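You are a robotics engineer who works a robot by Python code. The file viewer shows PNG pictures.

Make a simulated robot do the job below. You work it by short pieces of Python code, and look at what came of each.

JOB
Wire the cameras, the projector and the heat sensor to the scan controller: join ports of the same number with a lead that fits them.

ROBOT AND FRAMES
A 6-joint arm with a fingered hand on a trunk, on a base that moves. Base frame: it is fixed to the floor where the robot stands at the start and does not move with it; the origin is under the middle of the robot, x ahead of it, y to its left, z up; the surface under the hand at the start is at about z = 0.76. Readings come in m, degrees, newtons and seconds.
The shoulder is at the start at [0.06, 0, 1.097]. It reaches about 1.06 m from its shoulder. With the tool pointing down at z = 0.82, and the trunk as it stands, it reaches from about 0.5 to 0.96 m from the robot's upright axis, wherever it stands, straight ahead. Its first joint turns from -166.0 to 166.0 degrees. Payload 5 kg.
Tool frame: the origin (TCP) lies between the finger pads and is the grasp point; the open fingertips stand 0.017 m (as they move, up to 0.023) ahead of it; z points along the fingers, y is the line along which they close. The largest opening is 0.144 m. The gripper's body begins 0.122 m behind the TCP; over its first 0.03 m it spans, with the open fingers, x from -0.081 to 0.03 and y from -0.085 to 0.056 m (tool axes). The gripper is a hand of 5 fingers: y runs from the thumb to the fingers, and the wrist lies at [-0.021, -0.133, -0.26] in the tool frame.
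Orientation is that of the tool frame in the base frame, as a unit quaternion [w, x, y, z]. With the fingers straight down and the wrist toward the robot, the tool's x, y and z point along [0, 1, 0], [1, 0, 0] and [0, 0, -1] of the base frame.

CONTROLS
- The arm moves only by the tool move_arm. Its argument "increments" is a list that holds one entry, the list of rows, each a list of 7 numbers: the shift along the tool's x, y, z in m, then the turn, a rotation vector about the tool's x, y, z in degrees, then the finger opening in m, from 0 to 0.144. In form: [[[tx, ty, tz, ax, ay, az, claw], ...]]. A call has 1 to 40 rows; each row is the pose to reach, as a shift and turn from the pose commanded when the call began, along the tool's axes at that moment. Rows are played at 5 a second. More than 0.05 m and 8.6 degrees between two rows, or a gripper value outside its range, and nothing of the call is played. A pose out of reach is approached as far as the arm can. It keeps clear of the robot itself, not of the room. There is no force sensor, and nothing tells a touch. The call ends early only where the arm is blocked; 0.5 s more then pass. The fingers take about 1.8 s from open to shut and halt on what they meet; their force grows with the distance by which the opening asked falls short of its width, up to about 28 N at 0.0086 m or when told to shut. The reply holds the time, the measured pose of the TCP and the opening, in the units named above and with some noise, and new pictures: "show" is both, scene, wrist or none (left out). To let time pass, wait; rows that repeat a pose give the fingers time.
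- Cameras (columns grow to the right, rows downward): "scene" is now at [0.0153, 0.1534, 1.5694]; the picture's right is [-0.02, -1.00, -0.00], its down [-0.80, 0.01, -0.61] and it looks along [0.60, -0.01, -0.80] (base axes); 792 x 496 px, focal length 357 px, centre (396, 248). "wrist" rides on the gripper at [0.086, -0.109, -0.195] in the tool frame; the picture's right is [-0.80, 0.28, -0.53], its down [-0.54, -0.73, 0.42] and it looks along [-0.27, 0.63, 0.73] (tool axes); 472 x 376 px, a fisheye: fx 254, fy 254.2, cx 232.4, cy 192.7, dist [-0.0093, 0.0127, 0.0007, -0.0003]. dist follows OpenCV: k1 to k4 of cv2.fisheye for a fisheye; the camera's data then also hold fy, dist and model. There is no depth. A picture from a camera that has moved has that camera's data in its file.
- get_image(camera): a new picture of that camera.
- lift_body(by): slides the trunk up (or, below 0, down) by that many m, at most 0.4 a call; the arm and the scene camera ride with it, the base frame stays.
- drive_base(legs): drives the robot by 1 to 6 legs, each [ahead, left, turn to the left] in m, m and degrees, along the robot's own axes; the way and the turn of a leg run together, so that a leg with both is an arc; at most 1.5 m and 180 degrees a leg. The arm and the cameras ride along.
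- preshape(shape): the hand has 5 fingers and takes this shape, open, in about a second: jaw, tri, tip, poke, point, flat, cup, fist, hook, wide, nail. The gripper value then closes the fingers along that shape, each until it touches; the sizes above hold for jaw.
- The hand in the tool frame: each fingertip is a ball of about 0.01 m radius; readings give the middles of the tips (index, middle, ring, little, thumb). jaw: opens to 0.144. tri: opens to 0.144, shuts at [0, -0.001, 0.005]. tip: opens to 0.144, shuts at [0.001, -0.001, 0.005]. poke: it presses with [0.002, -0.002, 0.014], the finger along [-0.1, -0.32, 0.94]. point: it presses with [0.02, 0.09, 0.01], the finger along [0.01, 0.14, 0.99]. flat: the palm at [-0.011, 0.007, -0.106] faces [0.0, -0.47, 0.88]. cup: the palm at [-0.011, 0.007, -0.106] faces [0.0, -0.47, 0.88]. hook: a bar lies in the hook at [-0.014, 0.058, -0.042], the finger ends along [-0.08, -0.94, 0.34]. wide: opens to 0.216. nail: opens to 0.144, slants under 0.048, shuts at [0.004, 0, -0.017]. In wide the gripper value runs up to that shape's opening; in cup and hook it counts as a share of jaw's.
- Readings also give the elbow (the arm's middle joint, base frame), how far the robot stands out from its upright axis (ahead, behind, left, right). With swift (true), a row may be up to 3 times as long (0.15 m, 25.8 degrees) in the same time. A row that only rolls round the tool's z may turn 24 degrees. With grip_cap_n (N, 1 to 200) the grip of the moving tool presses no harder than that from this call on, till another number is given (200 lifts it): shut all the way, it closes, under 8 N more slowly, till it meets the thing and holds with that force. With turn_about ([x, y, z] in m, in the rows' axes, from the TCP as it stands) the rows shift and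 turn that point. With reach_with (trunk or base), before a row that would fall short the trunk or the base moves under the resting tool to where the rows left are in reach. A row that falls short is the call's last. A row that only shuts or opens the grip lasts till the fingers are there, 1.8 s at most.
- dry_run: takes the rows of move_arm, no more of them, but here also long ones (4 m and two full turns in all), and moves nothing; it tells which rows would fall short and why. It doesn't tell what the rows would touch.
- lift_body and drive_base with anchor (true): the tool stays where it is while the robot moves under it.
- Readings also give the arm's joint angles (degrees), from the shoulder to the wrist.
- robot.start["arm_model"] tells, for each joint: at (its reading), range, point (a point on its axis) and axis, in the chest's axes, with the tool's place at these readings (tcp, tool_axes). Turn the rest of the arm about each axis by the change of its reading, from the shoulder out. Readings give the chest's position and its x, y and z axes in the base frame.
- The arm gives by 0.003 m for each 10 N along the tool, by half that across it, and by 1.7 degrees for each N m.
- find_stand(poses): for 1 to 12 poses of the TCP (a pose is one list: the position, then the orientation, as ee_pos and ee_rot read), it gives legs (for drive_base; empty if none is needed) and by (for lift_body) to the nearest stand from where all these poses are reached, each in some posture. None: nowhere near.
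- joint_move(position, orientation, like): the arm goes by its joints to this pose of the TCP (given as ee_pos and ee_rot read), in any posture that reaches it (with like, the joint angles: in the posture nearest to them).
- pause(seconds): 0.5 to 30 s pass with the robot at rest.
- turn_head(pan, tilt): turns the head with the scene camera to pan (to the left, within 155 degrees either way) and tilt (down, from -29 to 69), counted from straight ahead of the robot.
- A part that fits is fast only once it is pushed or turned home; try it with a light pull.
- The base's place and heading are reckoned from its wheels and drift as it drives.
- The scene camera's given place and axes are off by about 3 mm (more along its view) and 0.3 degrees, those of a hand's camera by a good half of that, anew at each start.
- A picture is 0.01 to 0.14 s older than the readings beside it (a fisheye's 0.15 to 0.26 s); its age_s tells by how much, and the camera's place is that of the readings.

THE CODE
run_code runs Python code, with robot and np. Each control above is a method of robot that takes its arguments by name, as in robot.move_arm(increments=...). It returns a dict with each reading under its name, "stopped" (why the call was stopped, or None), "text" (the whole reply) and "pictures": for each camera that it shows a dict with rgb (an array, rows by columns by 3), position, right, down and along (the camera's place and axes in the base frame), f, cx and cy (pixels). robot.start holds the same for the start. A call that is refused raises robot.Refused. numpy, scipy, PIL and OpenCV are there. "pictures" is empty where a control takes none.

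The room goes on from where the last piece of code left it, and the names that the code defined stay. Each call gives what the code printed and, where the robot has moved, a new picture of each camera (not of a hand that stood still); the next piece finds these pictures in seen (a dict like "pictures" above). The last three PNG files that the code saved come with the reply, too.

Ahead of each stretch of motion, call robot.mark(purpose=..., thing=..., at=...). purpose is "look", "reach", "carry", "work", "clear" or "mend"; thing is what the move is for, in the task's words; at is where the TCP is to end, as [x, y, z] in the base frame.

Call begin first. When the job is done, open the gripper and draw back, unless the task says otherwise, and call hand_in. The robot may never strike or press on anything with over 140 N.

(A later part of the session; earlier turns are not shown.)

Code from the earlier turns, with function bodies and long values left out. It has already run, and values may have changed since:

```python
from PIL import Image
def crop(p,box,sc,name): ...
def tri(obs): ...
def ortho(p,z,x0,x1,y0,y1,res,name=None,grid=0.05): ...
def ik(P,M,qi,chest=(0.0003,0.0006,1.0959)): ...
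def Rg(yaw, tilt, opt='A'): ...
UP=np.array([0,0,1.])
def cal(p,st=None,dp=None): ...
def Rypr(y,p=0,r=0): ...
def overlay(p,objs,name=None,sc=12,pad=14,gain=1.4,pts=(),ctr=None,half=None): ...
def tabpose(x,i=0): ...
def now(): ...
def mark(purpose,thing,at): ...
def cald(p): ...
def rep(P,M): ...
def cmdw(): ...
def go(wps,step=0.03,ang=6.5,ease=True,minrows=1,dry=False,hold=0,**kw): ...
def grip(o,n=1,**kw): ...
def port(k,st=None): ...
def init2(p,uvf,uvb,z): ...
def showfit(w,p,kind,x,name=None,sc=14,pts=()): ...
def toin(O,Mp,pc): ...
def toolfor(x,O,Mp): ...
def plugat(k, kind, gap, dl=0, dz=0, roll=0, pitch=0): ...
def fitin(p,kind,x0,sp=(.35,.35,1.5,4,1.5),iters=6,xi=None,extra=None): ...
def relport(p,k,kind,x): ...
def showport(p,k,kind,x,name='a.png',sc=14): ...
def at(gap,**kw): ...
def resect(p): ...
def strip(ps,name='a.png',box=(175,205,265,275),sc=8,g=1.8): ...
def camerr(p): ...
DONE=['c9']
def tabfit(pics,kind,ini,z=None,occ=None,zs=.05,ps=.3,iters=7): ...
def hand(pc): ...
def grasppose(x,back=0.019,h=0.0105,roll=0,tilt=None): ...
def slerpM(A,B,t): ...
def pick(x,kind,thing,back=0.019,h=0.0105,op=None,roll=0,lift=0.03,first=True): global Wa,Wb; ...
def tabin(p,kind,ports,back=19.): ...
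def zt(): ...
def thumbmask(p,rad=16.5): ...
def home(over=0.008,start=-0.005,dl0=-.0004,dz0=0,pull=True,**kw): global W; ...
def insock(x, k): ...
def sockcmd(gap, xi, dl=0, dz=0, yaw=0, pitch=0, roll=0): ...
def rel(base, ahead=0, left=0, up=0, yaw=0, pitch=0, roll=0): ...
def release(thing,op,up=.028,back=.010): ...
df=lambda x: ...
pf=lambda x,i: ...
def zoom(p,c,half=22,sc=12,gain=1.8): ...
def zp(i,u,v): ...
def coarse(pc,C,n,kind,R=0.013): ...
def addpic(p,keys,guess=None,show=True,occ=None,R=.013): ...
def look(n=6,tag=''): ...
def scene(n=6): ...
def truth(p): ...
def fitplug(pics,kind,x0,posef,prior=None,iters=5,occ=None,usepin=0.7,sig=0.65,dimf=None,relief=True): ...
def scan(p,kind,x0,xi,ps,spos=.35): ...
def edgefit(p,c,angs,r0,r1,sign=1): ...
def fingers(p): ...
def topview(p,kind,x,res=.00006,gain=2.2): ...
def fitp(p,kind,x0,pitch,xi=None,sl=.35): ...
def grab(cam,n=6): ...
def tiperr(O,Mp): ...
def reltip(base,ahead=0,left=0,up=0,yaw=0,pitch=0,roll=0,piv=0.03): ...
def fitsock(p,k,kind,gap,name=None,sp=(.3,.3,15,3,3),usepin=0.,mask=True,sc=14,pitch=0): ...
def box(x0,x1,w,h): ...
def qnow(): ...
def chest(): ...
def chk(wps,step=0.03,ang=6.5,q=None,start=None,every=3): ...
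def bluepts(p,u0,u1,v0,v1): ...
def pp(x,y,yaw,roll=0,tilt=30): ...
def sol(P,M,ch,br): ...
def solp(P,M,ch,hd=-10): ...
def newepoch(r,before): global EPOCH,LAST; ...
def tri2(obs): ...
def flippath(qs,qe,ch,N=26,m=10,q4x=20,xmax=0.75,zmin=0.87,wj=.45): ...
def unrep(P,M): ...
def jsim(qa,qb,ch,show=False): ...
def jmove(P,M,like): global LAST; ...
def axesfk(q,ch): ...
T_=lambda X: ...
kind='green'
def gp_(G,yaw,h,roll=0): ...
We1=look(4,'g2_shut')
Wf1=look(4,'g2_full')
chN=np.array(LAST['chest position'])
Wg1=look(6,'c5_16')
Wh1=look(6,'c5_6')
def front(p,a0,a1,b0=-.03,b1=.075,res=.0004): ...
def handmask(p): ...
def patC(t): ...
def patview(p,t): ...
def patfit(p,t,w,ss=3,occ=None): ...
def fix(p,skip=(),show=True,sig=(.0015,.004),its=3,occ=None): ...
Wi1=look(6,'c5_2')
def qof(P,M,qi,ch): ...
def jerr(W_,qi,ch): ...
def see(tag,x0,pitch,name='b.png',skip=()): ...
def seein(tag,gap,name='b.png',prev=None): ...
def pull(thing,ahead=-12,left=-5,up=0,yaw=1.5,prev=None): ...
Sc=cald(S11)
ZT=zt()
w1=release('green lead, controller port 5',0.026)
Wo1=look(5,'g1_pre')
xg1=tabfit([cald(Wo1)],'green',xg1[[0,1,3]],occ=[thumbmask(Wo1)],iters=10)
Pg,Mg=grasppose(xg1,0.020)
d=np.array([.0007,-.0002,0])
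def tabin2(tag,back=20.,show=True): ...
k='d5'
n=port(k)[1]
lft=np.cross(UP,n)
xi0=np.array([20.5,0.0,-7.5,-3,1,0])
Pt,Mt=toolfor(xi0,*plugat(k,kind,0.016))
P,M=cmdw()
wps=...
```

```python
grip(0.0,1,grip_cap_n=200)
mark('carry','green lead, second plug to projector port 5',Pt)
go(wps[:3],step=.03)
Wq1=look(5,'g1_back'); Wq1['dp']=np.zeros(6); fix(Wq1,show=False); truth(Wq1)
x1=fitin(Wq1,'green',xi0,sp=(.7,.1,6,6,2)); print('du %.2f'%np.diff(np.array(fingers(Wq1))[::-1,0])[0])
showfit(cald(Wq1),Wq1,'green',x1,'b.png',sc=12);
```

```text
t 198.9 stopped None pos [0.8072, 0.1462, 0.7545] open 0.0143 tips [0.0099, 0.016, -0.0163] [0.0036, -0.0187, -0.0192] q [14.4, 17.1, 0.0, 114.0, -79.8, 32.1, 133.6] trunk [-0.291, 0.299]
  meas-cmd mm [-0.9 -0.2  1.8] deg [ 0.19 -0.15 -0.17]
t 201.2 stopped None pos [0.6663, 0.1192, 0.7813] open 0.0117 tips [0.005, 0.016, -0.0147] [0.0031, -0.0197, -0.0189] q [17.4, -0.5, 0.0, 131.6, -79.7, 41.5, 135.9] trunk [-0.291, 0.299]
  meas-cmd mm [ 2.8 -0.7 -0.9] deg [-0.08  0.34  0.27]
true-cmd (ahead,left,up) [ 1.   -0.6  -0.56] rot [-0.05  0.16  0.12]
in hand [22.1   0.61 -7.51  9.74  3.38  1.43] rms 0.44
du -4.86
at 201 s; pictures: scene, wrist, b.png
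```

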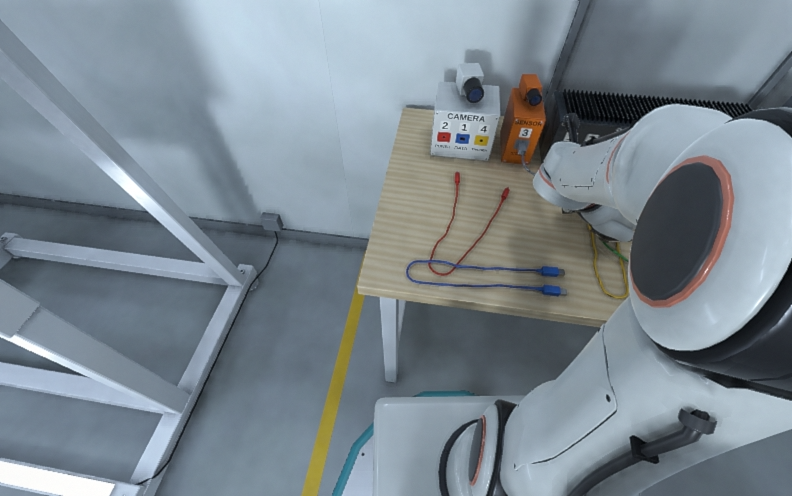

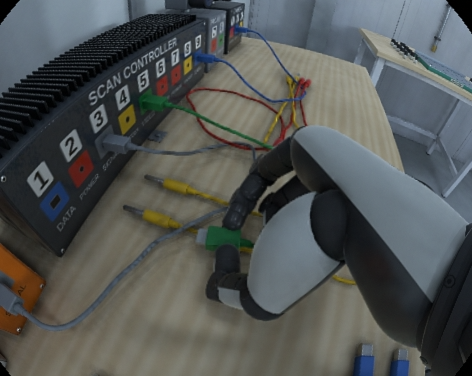

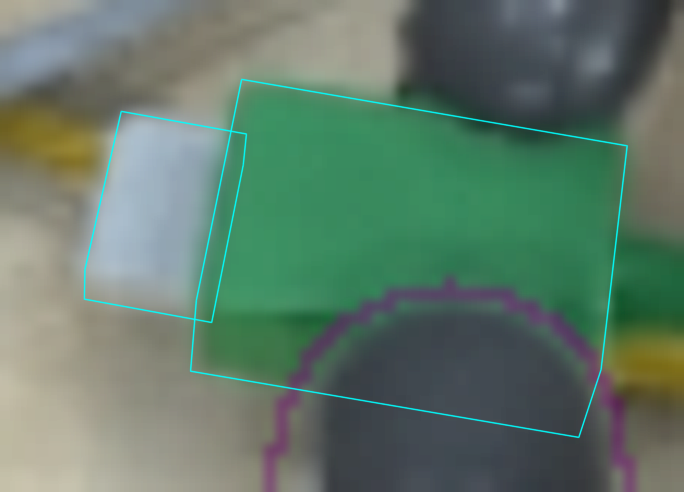

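```python
xi0=np.array([22,0.4,-7.5,1,2,0])
Pt,Mt=toolfor(xi0,*plugat(k,kind,0.018))
wps2=wps[3:5]+[(Pt-n*.04+lft*.02+UP*.025,Rg(-15,30),0.0),(Pt,Mt,0.0)]
go(wps2,step=.034,hold=1)
Wr1=look(5,'d5_18'); Wr1['dp']=np.zeros(6); fix(Wr1); truth(Wr1)
x1=fitin(Wr1,'green',xi0,sp=(.7,.1,9,6,2)); relport(Wr1,k,kind,x1); showport(Wr1,k,kind,x1,'b.png',sc=12); print('du',np.diff(np.array(fingers(Wr1))[::-1,0]))
Image.fromarray(Wr1['rgb']).resize((944,752),Image.BICUBIC).save('a.png')
```

```text
t 206.1 stopped None pos [0.7015, -0.3636, 0.8082] open 0.0107 tips [0.005, 0.016, -0.0147] [-0.0015, -0.0191, -0.0184] q [55.8, 52.2, 0.0, 48.6, -26.3, 41.4, 52.7] trunk [-0.291, 0.299]
  meas-cmd mm [-0.1 -2.1 -0.3] deg [ 0.14 -0.03  0.07]
fix d5_18 11 dp [ 0.79  0.03 -2.47] [-0.1   0.02  0.01] pinch sd [0.04 0.06 0.1 ] px rms 0.03 [('Pd6', [-0.0, 0.7])]
true-cmd (ahead,left,up) [-0.22 -0.75  0.67] rot [ 0.32 -0.06  0.09]
in hand [21.35 -2.55 -7.5  10.92  5.48  0.15] rms 0.53
tip: ahead -19.42 left 1.52 up 2.55  ypr [9.96 3.63 0.8 ]
du [-2.90848377]
at 206 s; pictures: scene, wrist, b.png, a.png
```

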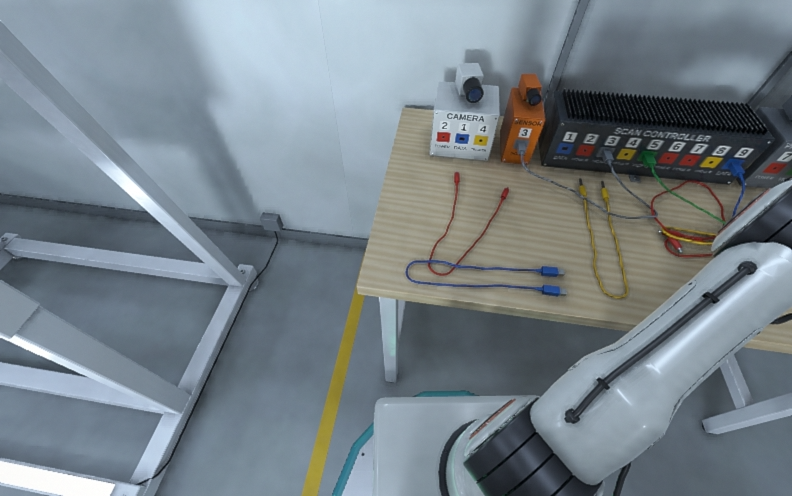

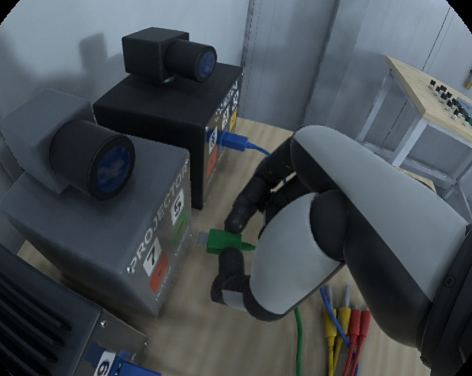

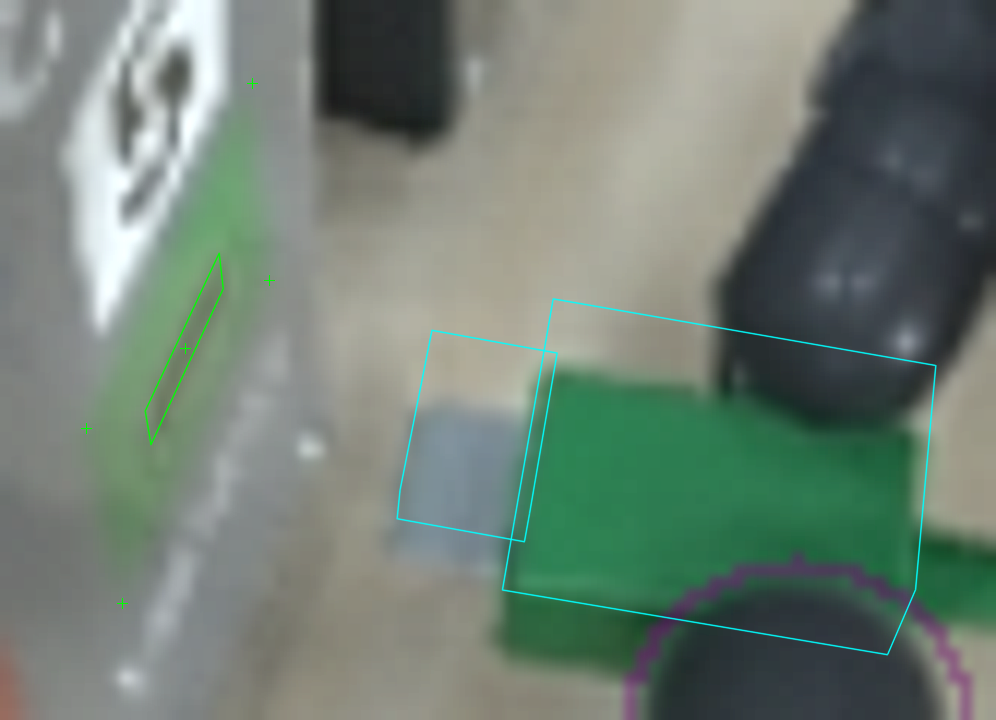

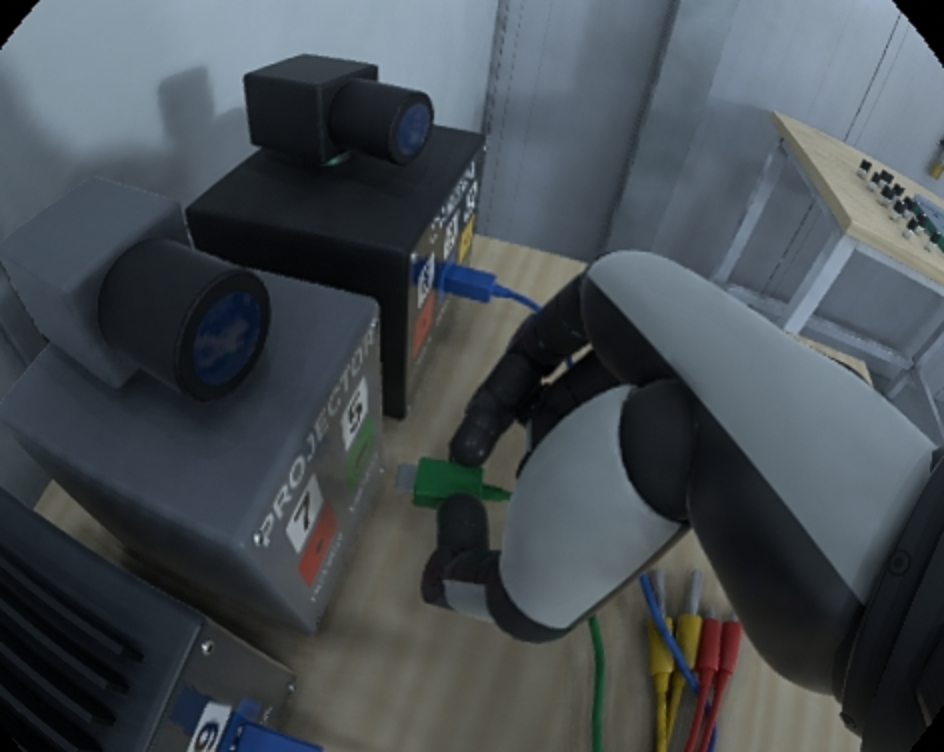

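```python
x1=fitin(Wr1,'green',np.array([22,2,-7.5,13,2,0]),sp=(2,.1,9,6,2),iters=9)
xs_=[fitp(Wr1,'green',x1,pt,sl=3) for pt in (-2,1,4)]
ims=[topview(Wf1,'green',np.array([20.77,-1.31,-7.87,-0.19,0.65,-0.15]))]+[topview(Wr1,'green',x_,gain=2.6) for x_ in xs_]
Image.fromarray(np.vstack([np.hstack(ims[:2]),np.hstack(ims[2:])])).save('a.png')
showport(Wr1,k,kind,xs_[1],'b.png',sc=12)
S12=scene(6); crop(S12,(600,160,760,280),7,'c.png')
```

```text
in hand [20.84  2.48 -7.55 13.27  4.33  1.87] rms 0.5
in hand [19.94  2.79 -7.57  9.15 -1.99  2.63] rms 0.49 du -2.91
in hand [19.97  3.22 -7.57  9.28  1.01  3.38] rms 0.47 du -2.91
in hand [20.13  3.43 -7.58 10.18  4.01  4.25] rms 0.47 du -2.91
at 206 s; pictures: a.png, b.png, c.png
```

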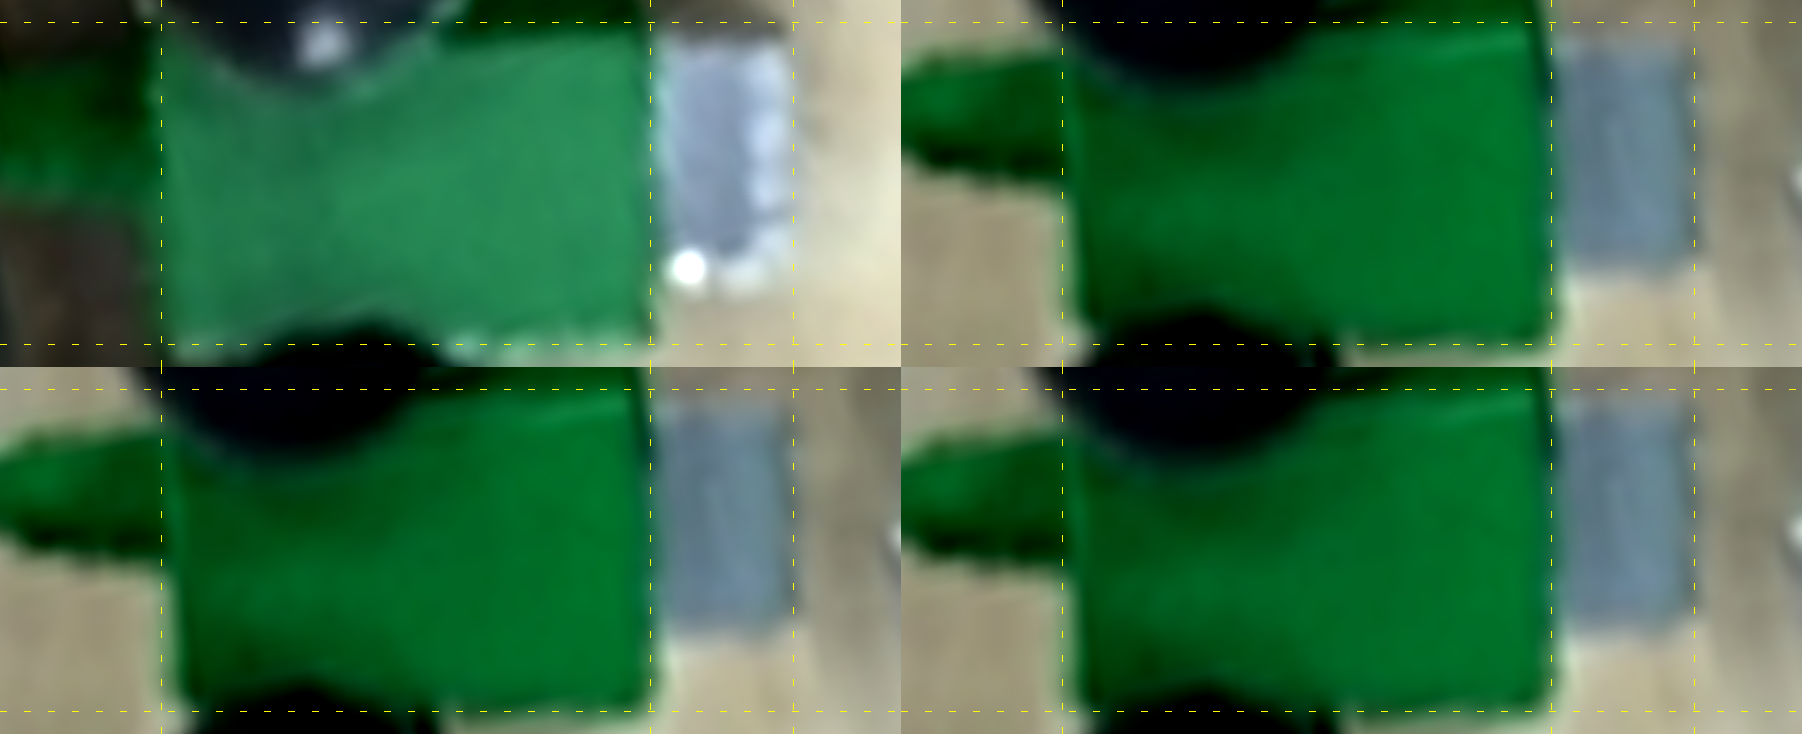

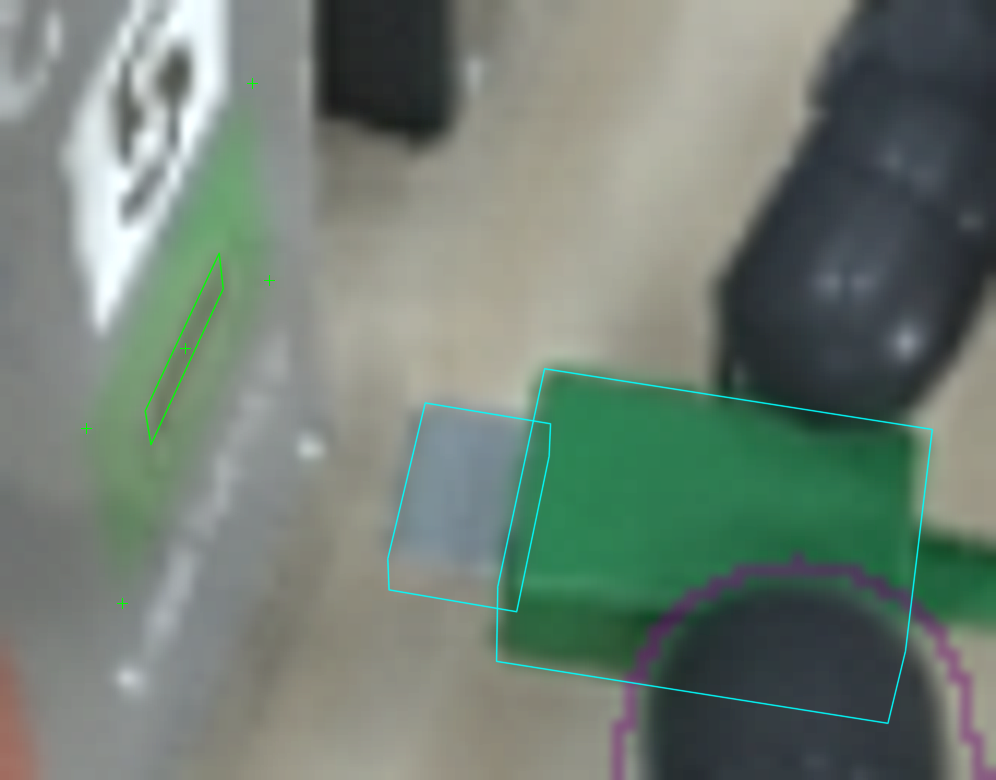

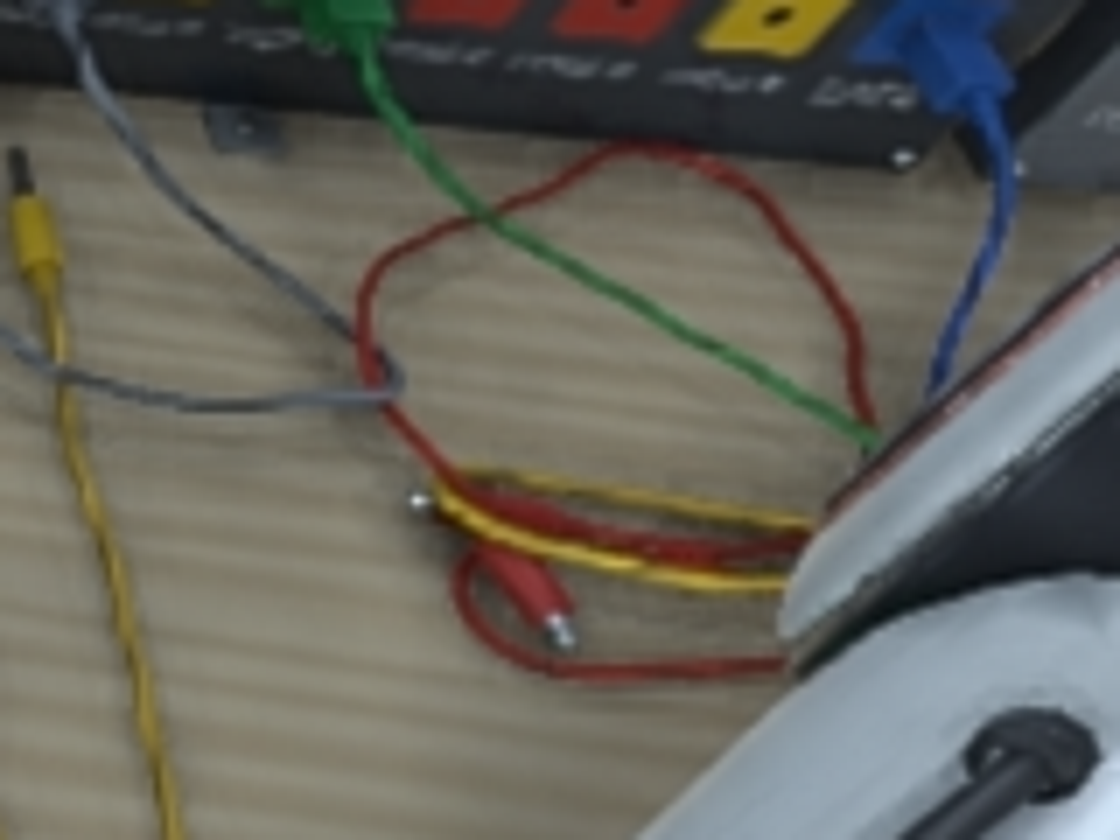

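```python
Wr2=look(10,'d5_18b'); Wr2['dp']=Wr1['dp']
strip([Wq1,Wr2],'a.png',box=(190,214,262,264),sc=12,g=1.9)
for W_ in (Wf1,Wh1,Wq1,Wr2): print(W_['tag'],[c.round(2) for c in fingers(W_)],W_['tips'][[0,4]].tolist())
x1=fitin(Wr2,'green',np.array([20,3,-7.5,11,5,0]),sp=(9,9,30,30,30),iters=14)
showport(Wr2,k,kind,x1,'b.png',sc=12)
```

```text
g2_full [array([226.38, 254.86]), array([234.45, 219.98])] [[0.0079, 0.0178, -0.0163], [0.0042, -0.0193, -0.0189]]
c5_6 [array([224.31, 255.13]), array([235.36, 221.1 ])] [[0.0039, 0.0155, -0.0162], [0.0045, -0.0193, -0.0176]]
g1_back [array([226.97, 256.29]), array([231.83, 221.23])] [[0.005, 0.016, -0.0147], [0.0031, -0.0197, -0.0189]]
d5_18b [array([230.53, 258.22]), array([233.43, 223.92])] [[0.005, 0.016, -0.0147], [-0.0015, -0.0191, -0.0184]]
in hand [ 21.01   1.19 -11.89  10.44   5.72   2.53] rms 0.38
at 206 s; pictures: a.png, b.png
```

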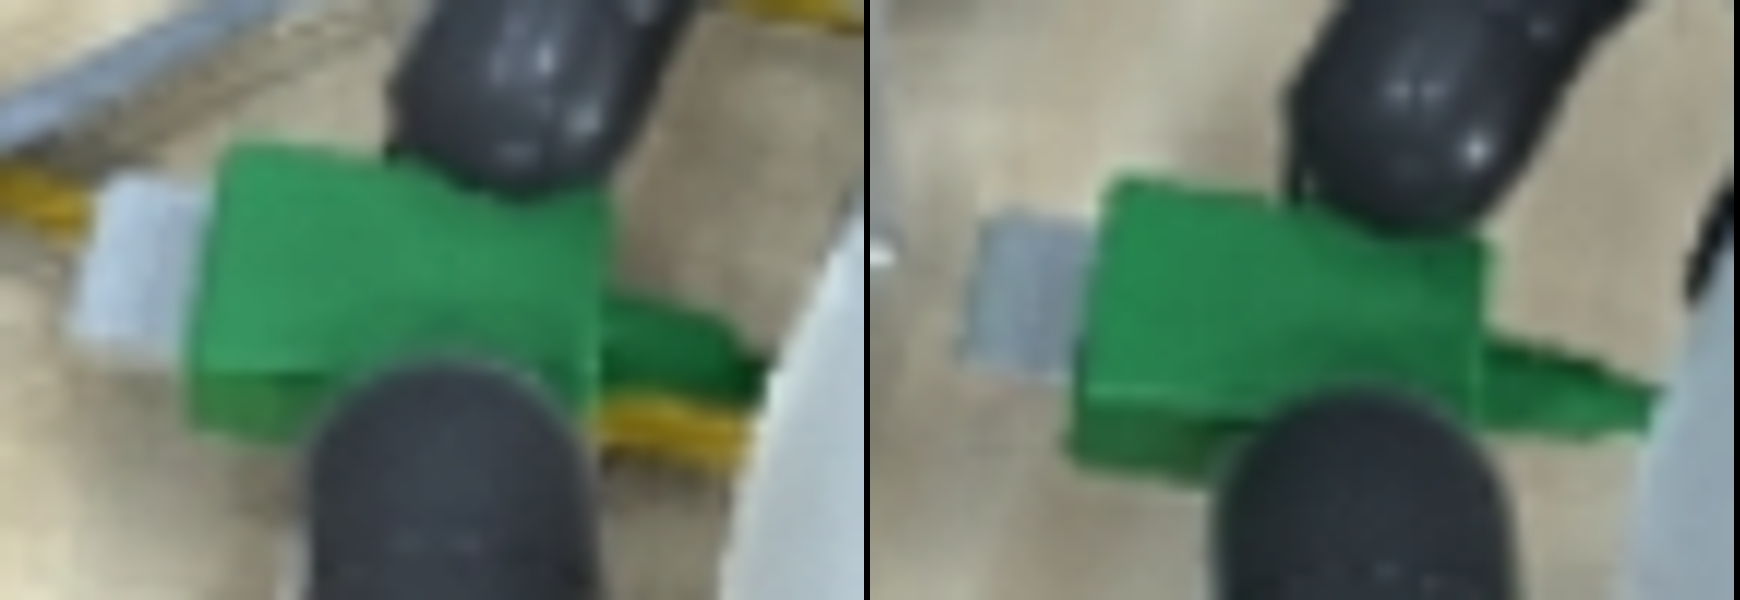

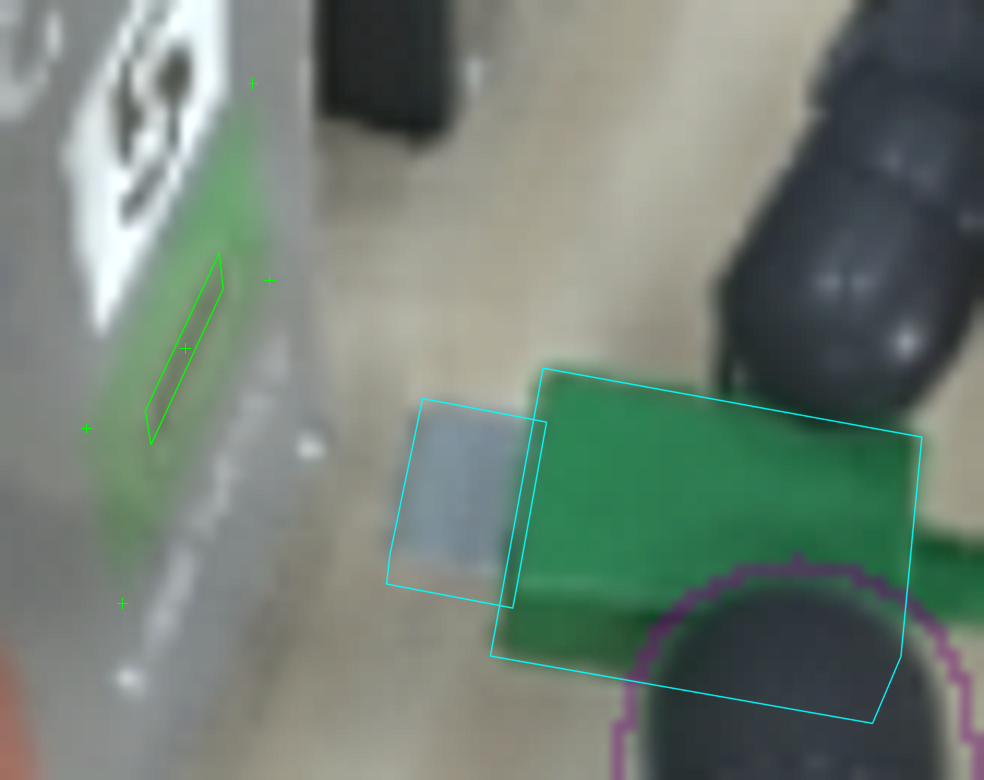

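```python
for W_,x_ in ((We1,[19.6,-1,-7.3,-6.5,0,0]),(Wf1,[20.8,-1.1,-7.5,0,0,0]),(Wg1,[21.4,.5,-7.7,-6,3,0]),(Wh1,[21.2,.5,-7.7,-4.6,3,0]),(Wi1,[21.2,.5,-7.7,-4.6,3,0]),(Wq1,[22,.6,-7.5,9.7,3,0]),(Wr1,[20,3,-7.5,11,5,0]),(Wr2,[21,1,-12,11,5,0])):
    print(W_['tag'],end=' '); x_=fitin(W_,'green',np.array(x_,float),sp=(9,9,30,30,30),iters=14); print('    tip z %.1f'%(x_[2]+(x_[0]+8.6)*np.sin(np.radians(x_[4]))))
```

```text
g2_shut in hand [19.86 -1.61 -8.24 -4.51  2.2   4.24] rms 0.58
    tip z -7.1
g2_full in hand [21.1  -1.5  -8.76  2.18  4.73  5.61] rms 0.56
    tip z -6.3
c5_16 in hand [21.87 -0.21 -9.   -2.71  9.74  3.82] rms 0.4
    tip z -3.8
c5_6 in hand [21.71 -0.42 -9.75 -1.39  9.66  2.82] rms 0.35
    tip z -4.7
c5_2 in hand [ 21.71  -0.63 -10.1   -1.61   9.13   2.97] rms 0.35
    tip z -5.3
g1_back in hand [22.56 -0.34 -9.54  9.95  4.7   2.46] rms 0.4
    tip z -7.0
d5_18 in hand [ 20.99   1.26 -11.74  10.52   5.68   2.23] rms 0.39
    tip z -8.8
d5_18b in hand [ 21.2    0.58 -12.92  10.58   5.64   0.79] rms 0.38
    tip z -10.0
at 206 s; pictures: none, as the robot has not moved
```

```python
Gs=np.array([0.672,-0.362])
mark('mend','green lead, second plug: seat it anew in the pinch',gp_(Gs,-22,.0105)[0])
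go([(*gp_(Gs+[.006,0],-18,.040),0.0),(*gp_(Gs,-22,.017),0.0)],step=.018)
go([(*gp_(Gs,-22,.017),0.0245)],grip_cap_n=200)
Ws1=look(4,'g1_open'); Ws1['dp']=np.zeros(6); fix(Ws1,show=False); truth(Ws1)
xa=tabin(Ws1,kind,[],21); showfit(cald(Ws1),Ws1,kind,xa,'b.png',sc=12);
```

```text
t 208.0 stopped None pos [0.6805, -0.3599, 0.7603] open 0.0113 tips [0.0036, 0.0166, -0.0149] [0.0009, -0.0194, -0.0174] q [54.3, 50.3, 0.0, 59.6, -43.8, 36.2, 81.8] trunk [-0.291, 0.299]
  meas-cmd mm [ 0.9 -1.8  1.1] deg [ 0.11  0.24 -0.01]
t 209.4 stopped None pos [0.681, -0.3594, 0.7598] open 0.0259 tips [0.0024, 0.023, -0.0162] [0.0029, -0.0238, -0.0178] q [54.3, 50.3, 0.0, 59.6, -44.0, 36.3, 82.0] trunk [-0.291, 0.299]
  meas-cmd mm [ 1.4 -1.3  0.6] deg [ 0.11  0.24 -0.01]
true-cmd (ahead,left,up) [ 0.25 -0.73  1.28] rot [0.16 0.2  0.02]
green table pose [ 691.85 -374.22  765.33  -25.29   -0.05] sd [0.08 0.1  0.05 0.47 0.3 ] rms 0.36
in hand (table) [ 22.67  -1.96 -12.75  -3.31   0.19  -0.1 ]
at 209 s; pictures: scene, wrist, b.png
```

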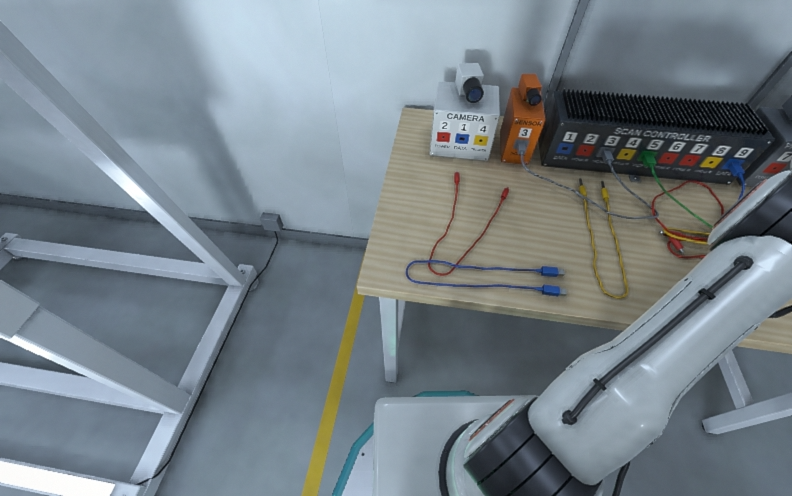

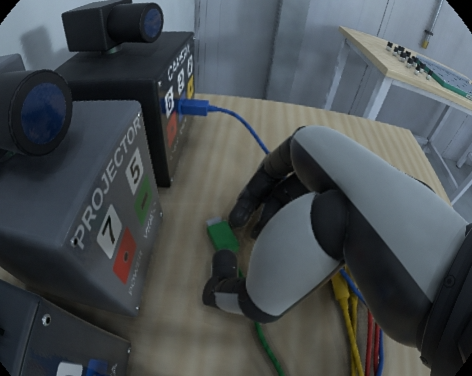

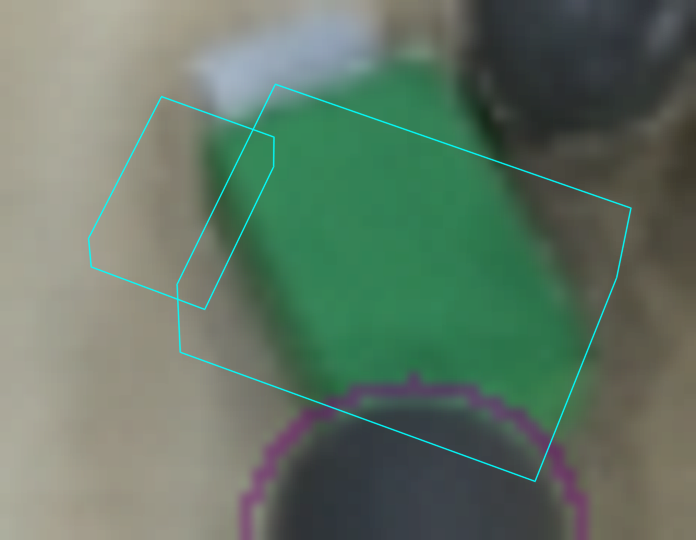

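```python
ws=cald(Ws1); x0,L_=init2(ws,(216,224),(231,251),ZT+.0055); print(x0,L_)
xg1=tabfit([ws],'green',x0,occ=[thumbmask(Ws1)],iters=10)
overlay(ws,[('green',*tabpose(xg1))],'b.png',sc=12,pad=14,gain=1.9)
print('proj lens',tri([(cald(Wr1),115,167),(ws,42,117)])); print('proj lens top',tri([(cald(Wr1),120,135),(ws,47,77)]))
ortho(ws,ZT+.004,.52,.78,-.52,-.22,.0003,'a.png');
for yw in (-55,-62,-70):
    x_=xg1.copy(); O,Mp=tabpose(x_); G=O-Mp[:,0]*.019; P,M=gp_(G,yw,.0105)
    d=lambda X:-(X-port('d5')[0])@n*1e3
    print(yw,'to panel: thumb knuckle %.0f'%d(G+Rypr(yw)@[0,.07,0]),'wrist',(P+M@[-.021,-.133,-.26]).round(3),'cam',(P+M@[.086,-.109,-.195]).round(3),ik(*rep(P,M),qnow(),chN))
```

```text
[np.float64(684.2004440810895), np.float64(-384.63549769023655), np.float64(-68.27034526248184)] 0.031664777578529216
green table pose [ 684.58 -381.97  765.32  -70.06   -0.05] sd [0.05 0.06 0.05 0.23 0.28] rms 0.3
proj lens (array([ 0.77053548, -0.34851188,  0.91722129]), [array([-2.22,  1.19]), array([ 2.58, -1.79])])
proj lens top (array([ 0.76903932, -0.3609817 ,  0.93155448]), [array([-1.88,  0.81]), array([ 2.16, -1.23])])
-55 to panel: thumb knuckle 15 wrist [ 0.704 -0.172  0.967] cam [ 0.756 -0.288  0.965] (array([ 46.89465929,  70.65393399,   0.        ,  24.40748063, -67.6574529 ,  80.86705115,  96.23821394]), np.float64(1.2695923238978322e-09))
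-62 to panel: thumb knuckle 9 wrist [ 0.728 -0.176  0.967] cam [ 0.765 -0.298  0.965] (array([ 45.96797158,  77.72370201,   0.        ,  11.75522928, -71.99509868,  91.26704905,  94.22559924]), np.float64(0.010726676250925314))
-70 to panel: thumb knuckle 4 wrist [ 0.753 -0.185  0.967] cam [ 0.773 -0.311  0.965] (array([ 45.18516953,  78.01785621,   0.        ,  11.75510362, -75.29831482,  96.20513565,  98.85310972]), np.float64(0.02811048482474261))
at 209 s; pictures: b.png, a.png
```

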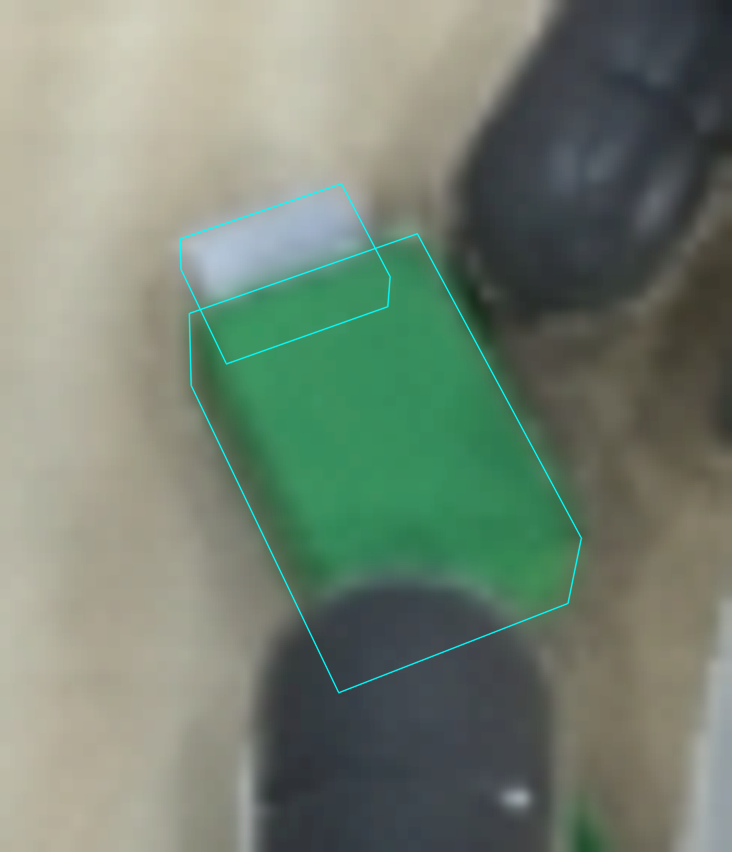

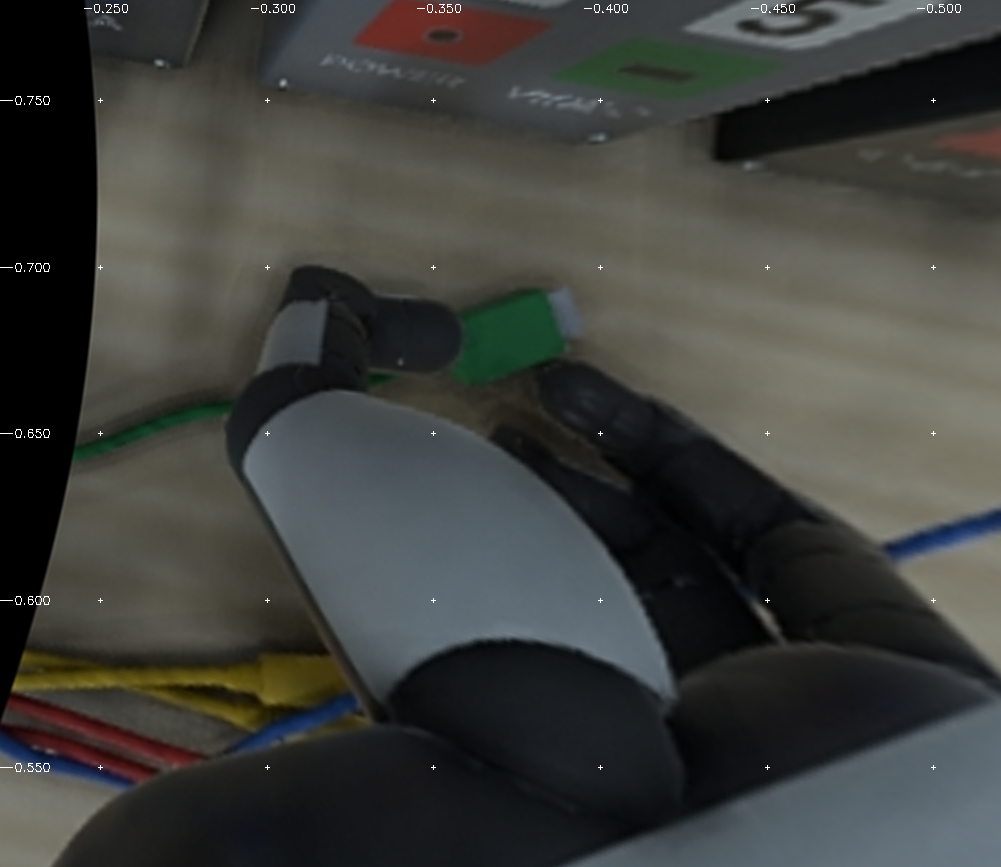

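```python
O,Mp=tabpose(xg1); G=O-Mp[:,0]*.0185-Mp[:,1]*.001
P,M=cmdw()
wps=[(*gp_(Gs,-24,.027),.028),(*gp_(G,-56,.028),.032),(*gp_(G,-56.5,.0105),.032)]
chk(wps,step=.012,every=2); go(wps,step=.012,dry=True)
mark('mend','green lead, second plug: grip anew',wps[-1][0])
go(wps,step=.012)
Wt1=look(4,'g1_down'); Wt1['dp']=np.zeros(6); fix(Wt1,show=False); truth(Wt1)
xa=tabfit([cald(Wt1)],kind,xg1[[0,1,3]],occ=[thumbmask(Wt1)],iters=10); xa=toin(*tabpose(xa),cald(Wt1)); print(xa.round(1)); showfit(cald(Wt1),Wt1,kind,xa,'b.png',sc=12);
```

```text
0 [ 0.677 -0.365  0.765] [ 54.  50.   0.  59. -45.  37.  83.] 
2 [ 0.677 -0.366  0.77 ] [ 52.  52.   0.  55. -54.  47.  93.] 
4 [ 0.678 -0.369  0.77 ] [ 49.  57.   0.  46. -61.  62.  98.] 
6 [ 0.679 -0.37   0.77 ] [ 47.  68.   0.  26. -67.  81.  95.] 
8 [ 0.679 -0.37   0.757] [ 46.  73.   0.  19. -69.  85.  94.] 
9 [ 0.679 -0.37   0.753] [ 46.  73.   0.  19. -69.  85.  94.] 
rows 10 max joint step 12.3
10 every row is in reach
fingertips at the last pose, as now bent (base frame): [[0.661, -0.372, 0.768], [0.663, -0.323, 0.804], [0.653, -0.3, 0.803], [0.646, -0.285, 0.8], [0.7, -0.345, 0.77]]
t 211.9 stopped None pos [0.6838, -0.3646, 0.7557] open 0.0316 tips [0.0021, 0.0265, -0.0159] [0.0029, -0.0277, -0.0183] q [46.3, 74.8, 0.0, 15.5, -69.3, 86.8, 91.8] trunk [-0.291, 0.299]
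  meas-cmd mm [ 1.5 -1.5  3. ] deg [0.07 0.25 0.08]
fix: too few
true-cmd (ahead,left,up) [ 1.1  -0.47  2.35] rot [0.07 0.22 0.02]
green table pose [ 685.54 -381.96  765.32  -68.87    0.09] sd [0.05 0.05 0.05 0.22 0.27] rms 0.29
[ 18.1   0.9  -7.4 -12.4   0.3   0.2]
at 212 s; pictures: scene, wrist, b.png
```

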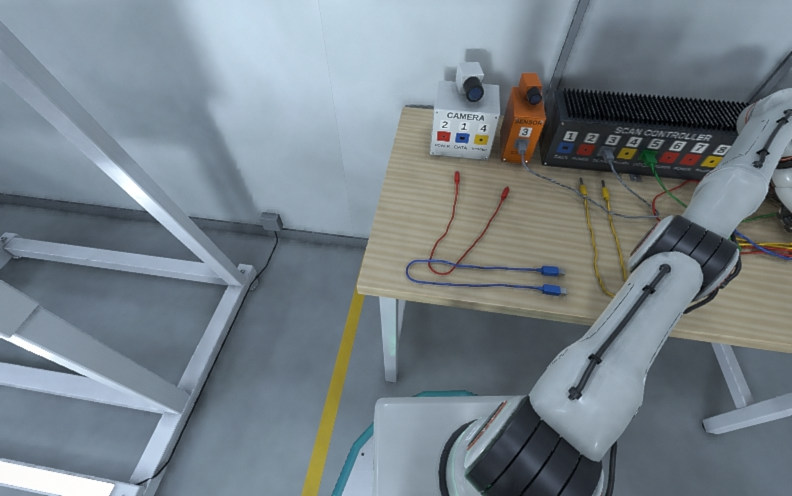

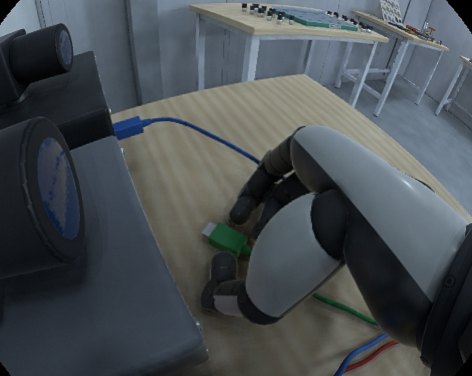

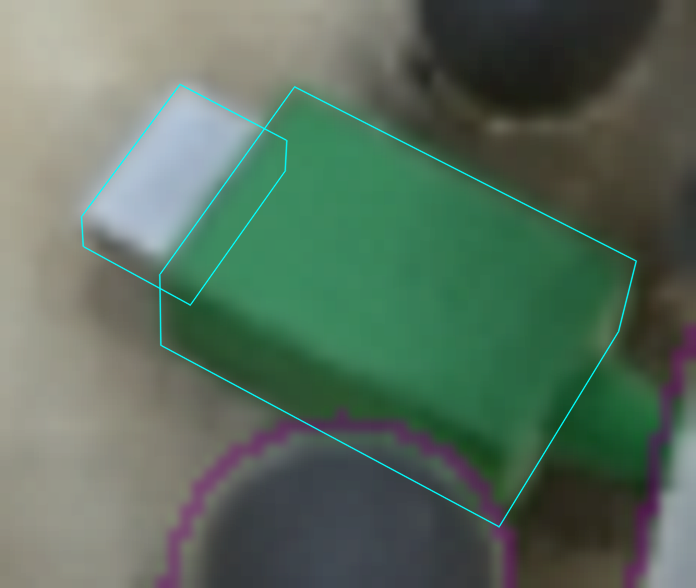

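```python
grip(0.0,1,grip_cap_n=13)
Wu1=look(4,'g1_shut2'); xa=tabin(Wu1,kind,[],18.5); xa=toin(*tabpose(tabfit([cal(Wu1)],kind,[685.5,-382,-66],occ=[thumbmask(Wu1)],iters=10)),cal(Wu1)); print(xa.round(2),[c.round(2) for c in fingers(Wu1)])
a=showfit(cald(Wu1),Wu1,kind,xa,None,sc=11)
xi0=np.array([xa[0],xa[1],-7.3,xa[3]-3,0,0])
Pt,Mt=toolfor(xi0,*plugat(k,kind,0.014)); P,M=cmdw()
wps=[(P+UP*.025+np.array([-.003,0,0]),slerpM(M,Mt,.2),0.0),(Pt-n*.02,slerpM(M,Mt,.85),0.0),(Pt,Mt,0.0)]
chk(wps,step=.02,every=2)
Image.fromarray(a).save('b.png')
```

```text
t 212.6 stopped None pos [0.6839, -0.3629, 0.7539] open 0.0227 tips [0.0043, 0.0196, -0.0156] [0.004, -0.0221, -0.0181] q [46.3, 74.8, 0.0, 15.5, -69.2, 86.9, 91.8] trunk [-0.291, 0.299]
  meas-cmd mm [1.6 0.2 1.2] deg [0.16 0.2  0.11]
green table pose [ 685.62 -382.24  765.32  -69.39    0.12] sd [0.05 0.05 0.05 0.23 0.27] rms 0.33
in hand (table) [ 18.62   0.1   -6.94 -12.91   0.37   0.04]
green table pose [ 685.61 -382.24  765.32  -69.39    0.12] sd [0.05 0.05 0.05 0.23 0.27] rms 0.33
[ 18.62   0.1   -6.94 -12.91   0.37   0.04] [array([224.01, 259.56]), array([236.77, 218.59])]
0 [ 0.678 -0.37   0.759] [ 47.  68.   0.  29. -67.  79.  97.] 
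2 [ 0.676 -0.37   0.78 ] [ 49.  56.   0.  46. -60.  61.  96.] 
4 [ 0.678 -0.369  0.793] [ 52.  51.   0.  54. -50.  48.  87.] 
6 [ 0.681 -0.366  0.803] [ 55.  48.   0.  57. -36.  38.  69.] 
8 [ 0.686 -0.365  0.808] [ 58.  49.   0.  55. -15.  35.  43.] 
10 [ 0.702 -0.367  0.809] [60. 54.  0. 45. -0. 40. 20.] 
11 [ 0.707 -0.368  0.809] [60. 56.  0. 42.  1. 42. 16.] 
rows 12 max joint step 14.2
at 213 s; pictures: scene, wrist, b.png
```

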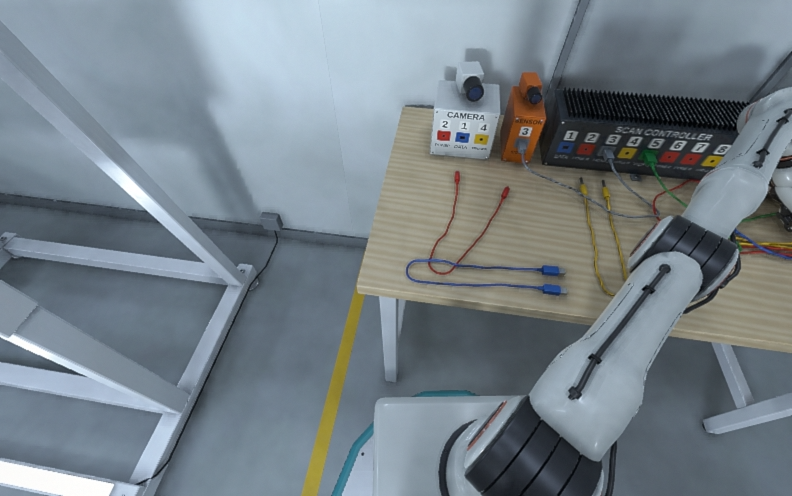

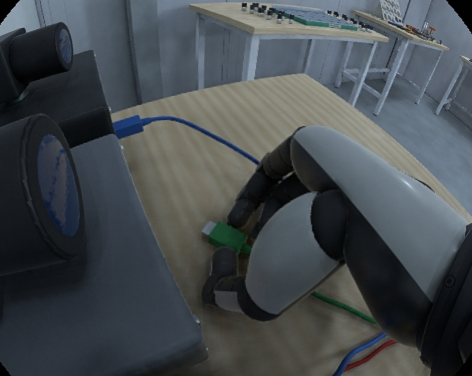

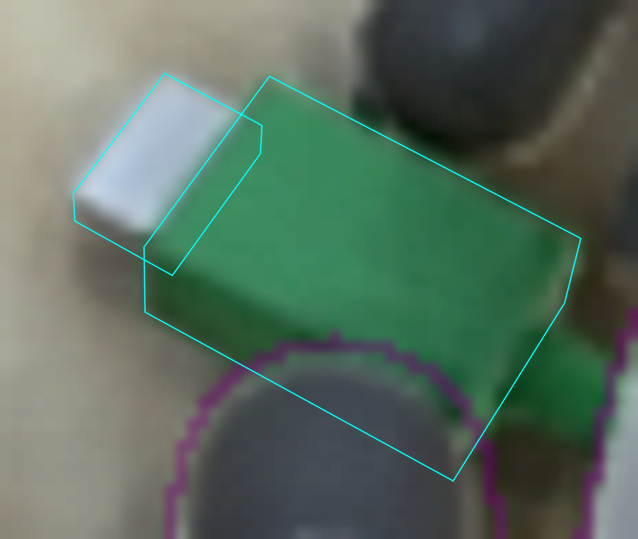

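```python
xi0[3]=-12; Pt,Mt=toolfor(xi0,*plugat(k,kind,0.014))
wps=[(P+UP*.025+np.array([-.003,0,0]),slerpM(M,Mt,.2),0.0),(Pt-n*.02,slerpM(M,Mt,.85),0.0),(Pt,Mt,0.0)]
mark('carry','green lead, second plug to projector port 5',Pt)
go(wps,step=.02,hold=1)
Wv1=look(6,'d5_14'); Wv1['dp']=np.zeros(6); fix(Wv1); truth(Wv1)
x1=fitin(Wv1,'green',xi0,sp=(1.5,.1,9,6,2),iters=10); relport(Wv1,k,kind,x1); showport(Wv1,k,kind,x1,'b.png',sc=12); print([c.round(2) for c in fingers(Wv1)])
```

```text
t 215.7 stopped None pos [0.7119, -0.3614, 0.81] open 0.0153 tips [0.0045, 0.0172, -0.0153] [0.0028, -0.0208, -0.0181] q [59.2, 54.3, 0.0, 45.8, -3.2, 39.2, 24.4] trunk [-0.291, 0.299]
  meas-cmd mm [ 2.3 -0.1  1.5] deg [-0.04 -0.13  0.29]
fix d5_14 13 dp [-1.92  0.05  0.02] [ 0.04  0.03 -0.14] pinch sd [0.03 0.02 0.05] px rms 0.01 []
true-cmd (ahead,left,up) [0.51 0.73 0.44] rot [0.05 0.03 0.2 ]
in hand [18.57  0.95 -7.31 -5.89  0.57  0.54] rms 0.37
tip: ahead -13.89 left 4.56 up 0.69  ypr [6.31 0.54 0.59]
[array([225.8 , 256.66]), array([234.73, 221.38])]
at 216 s; pictures: scene, wrist, b.png
```

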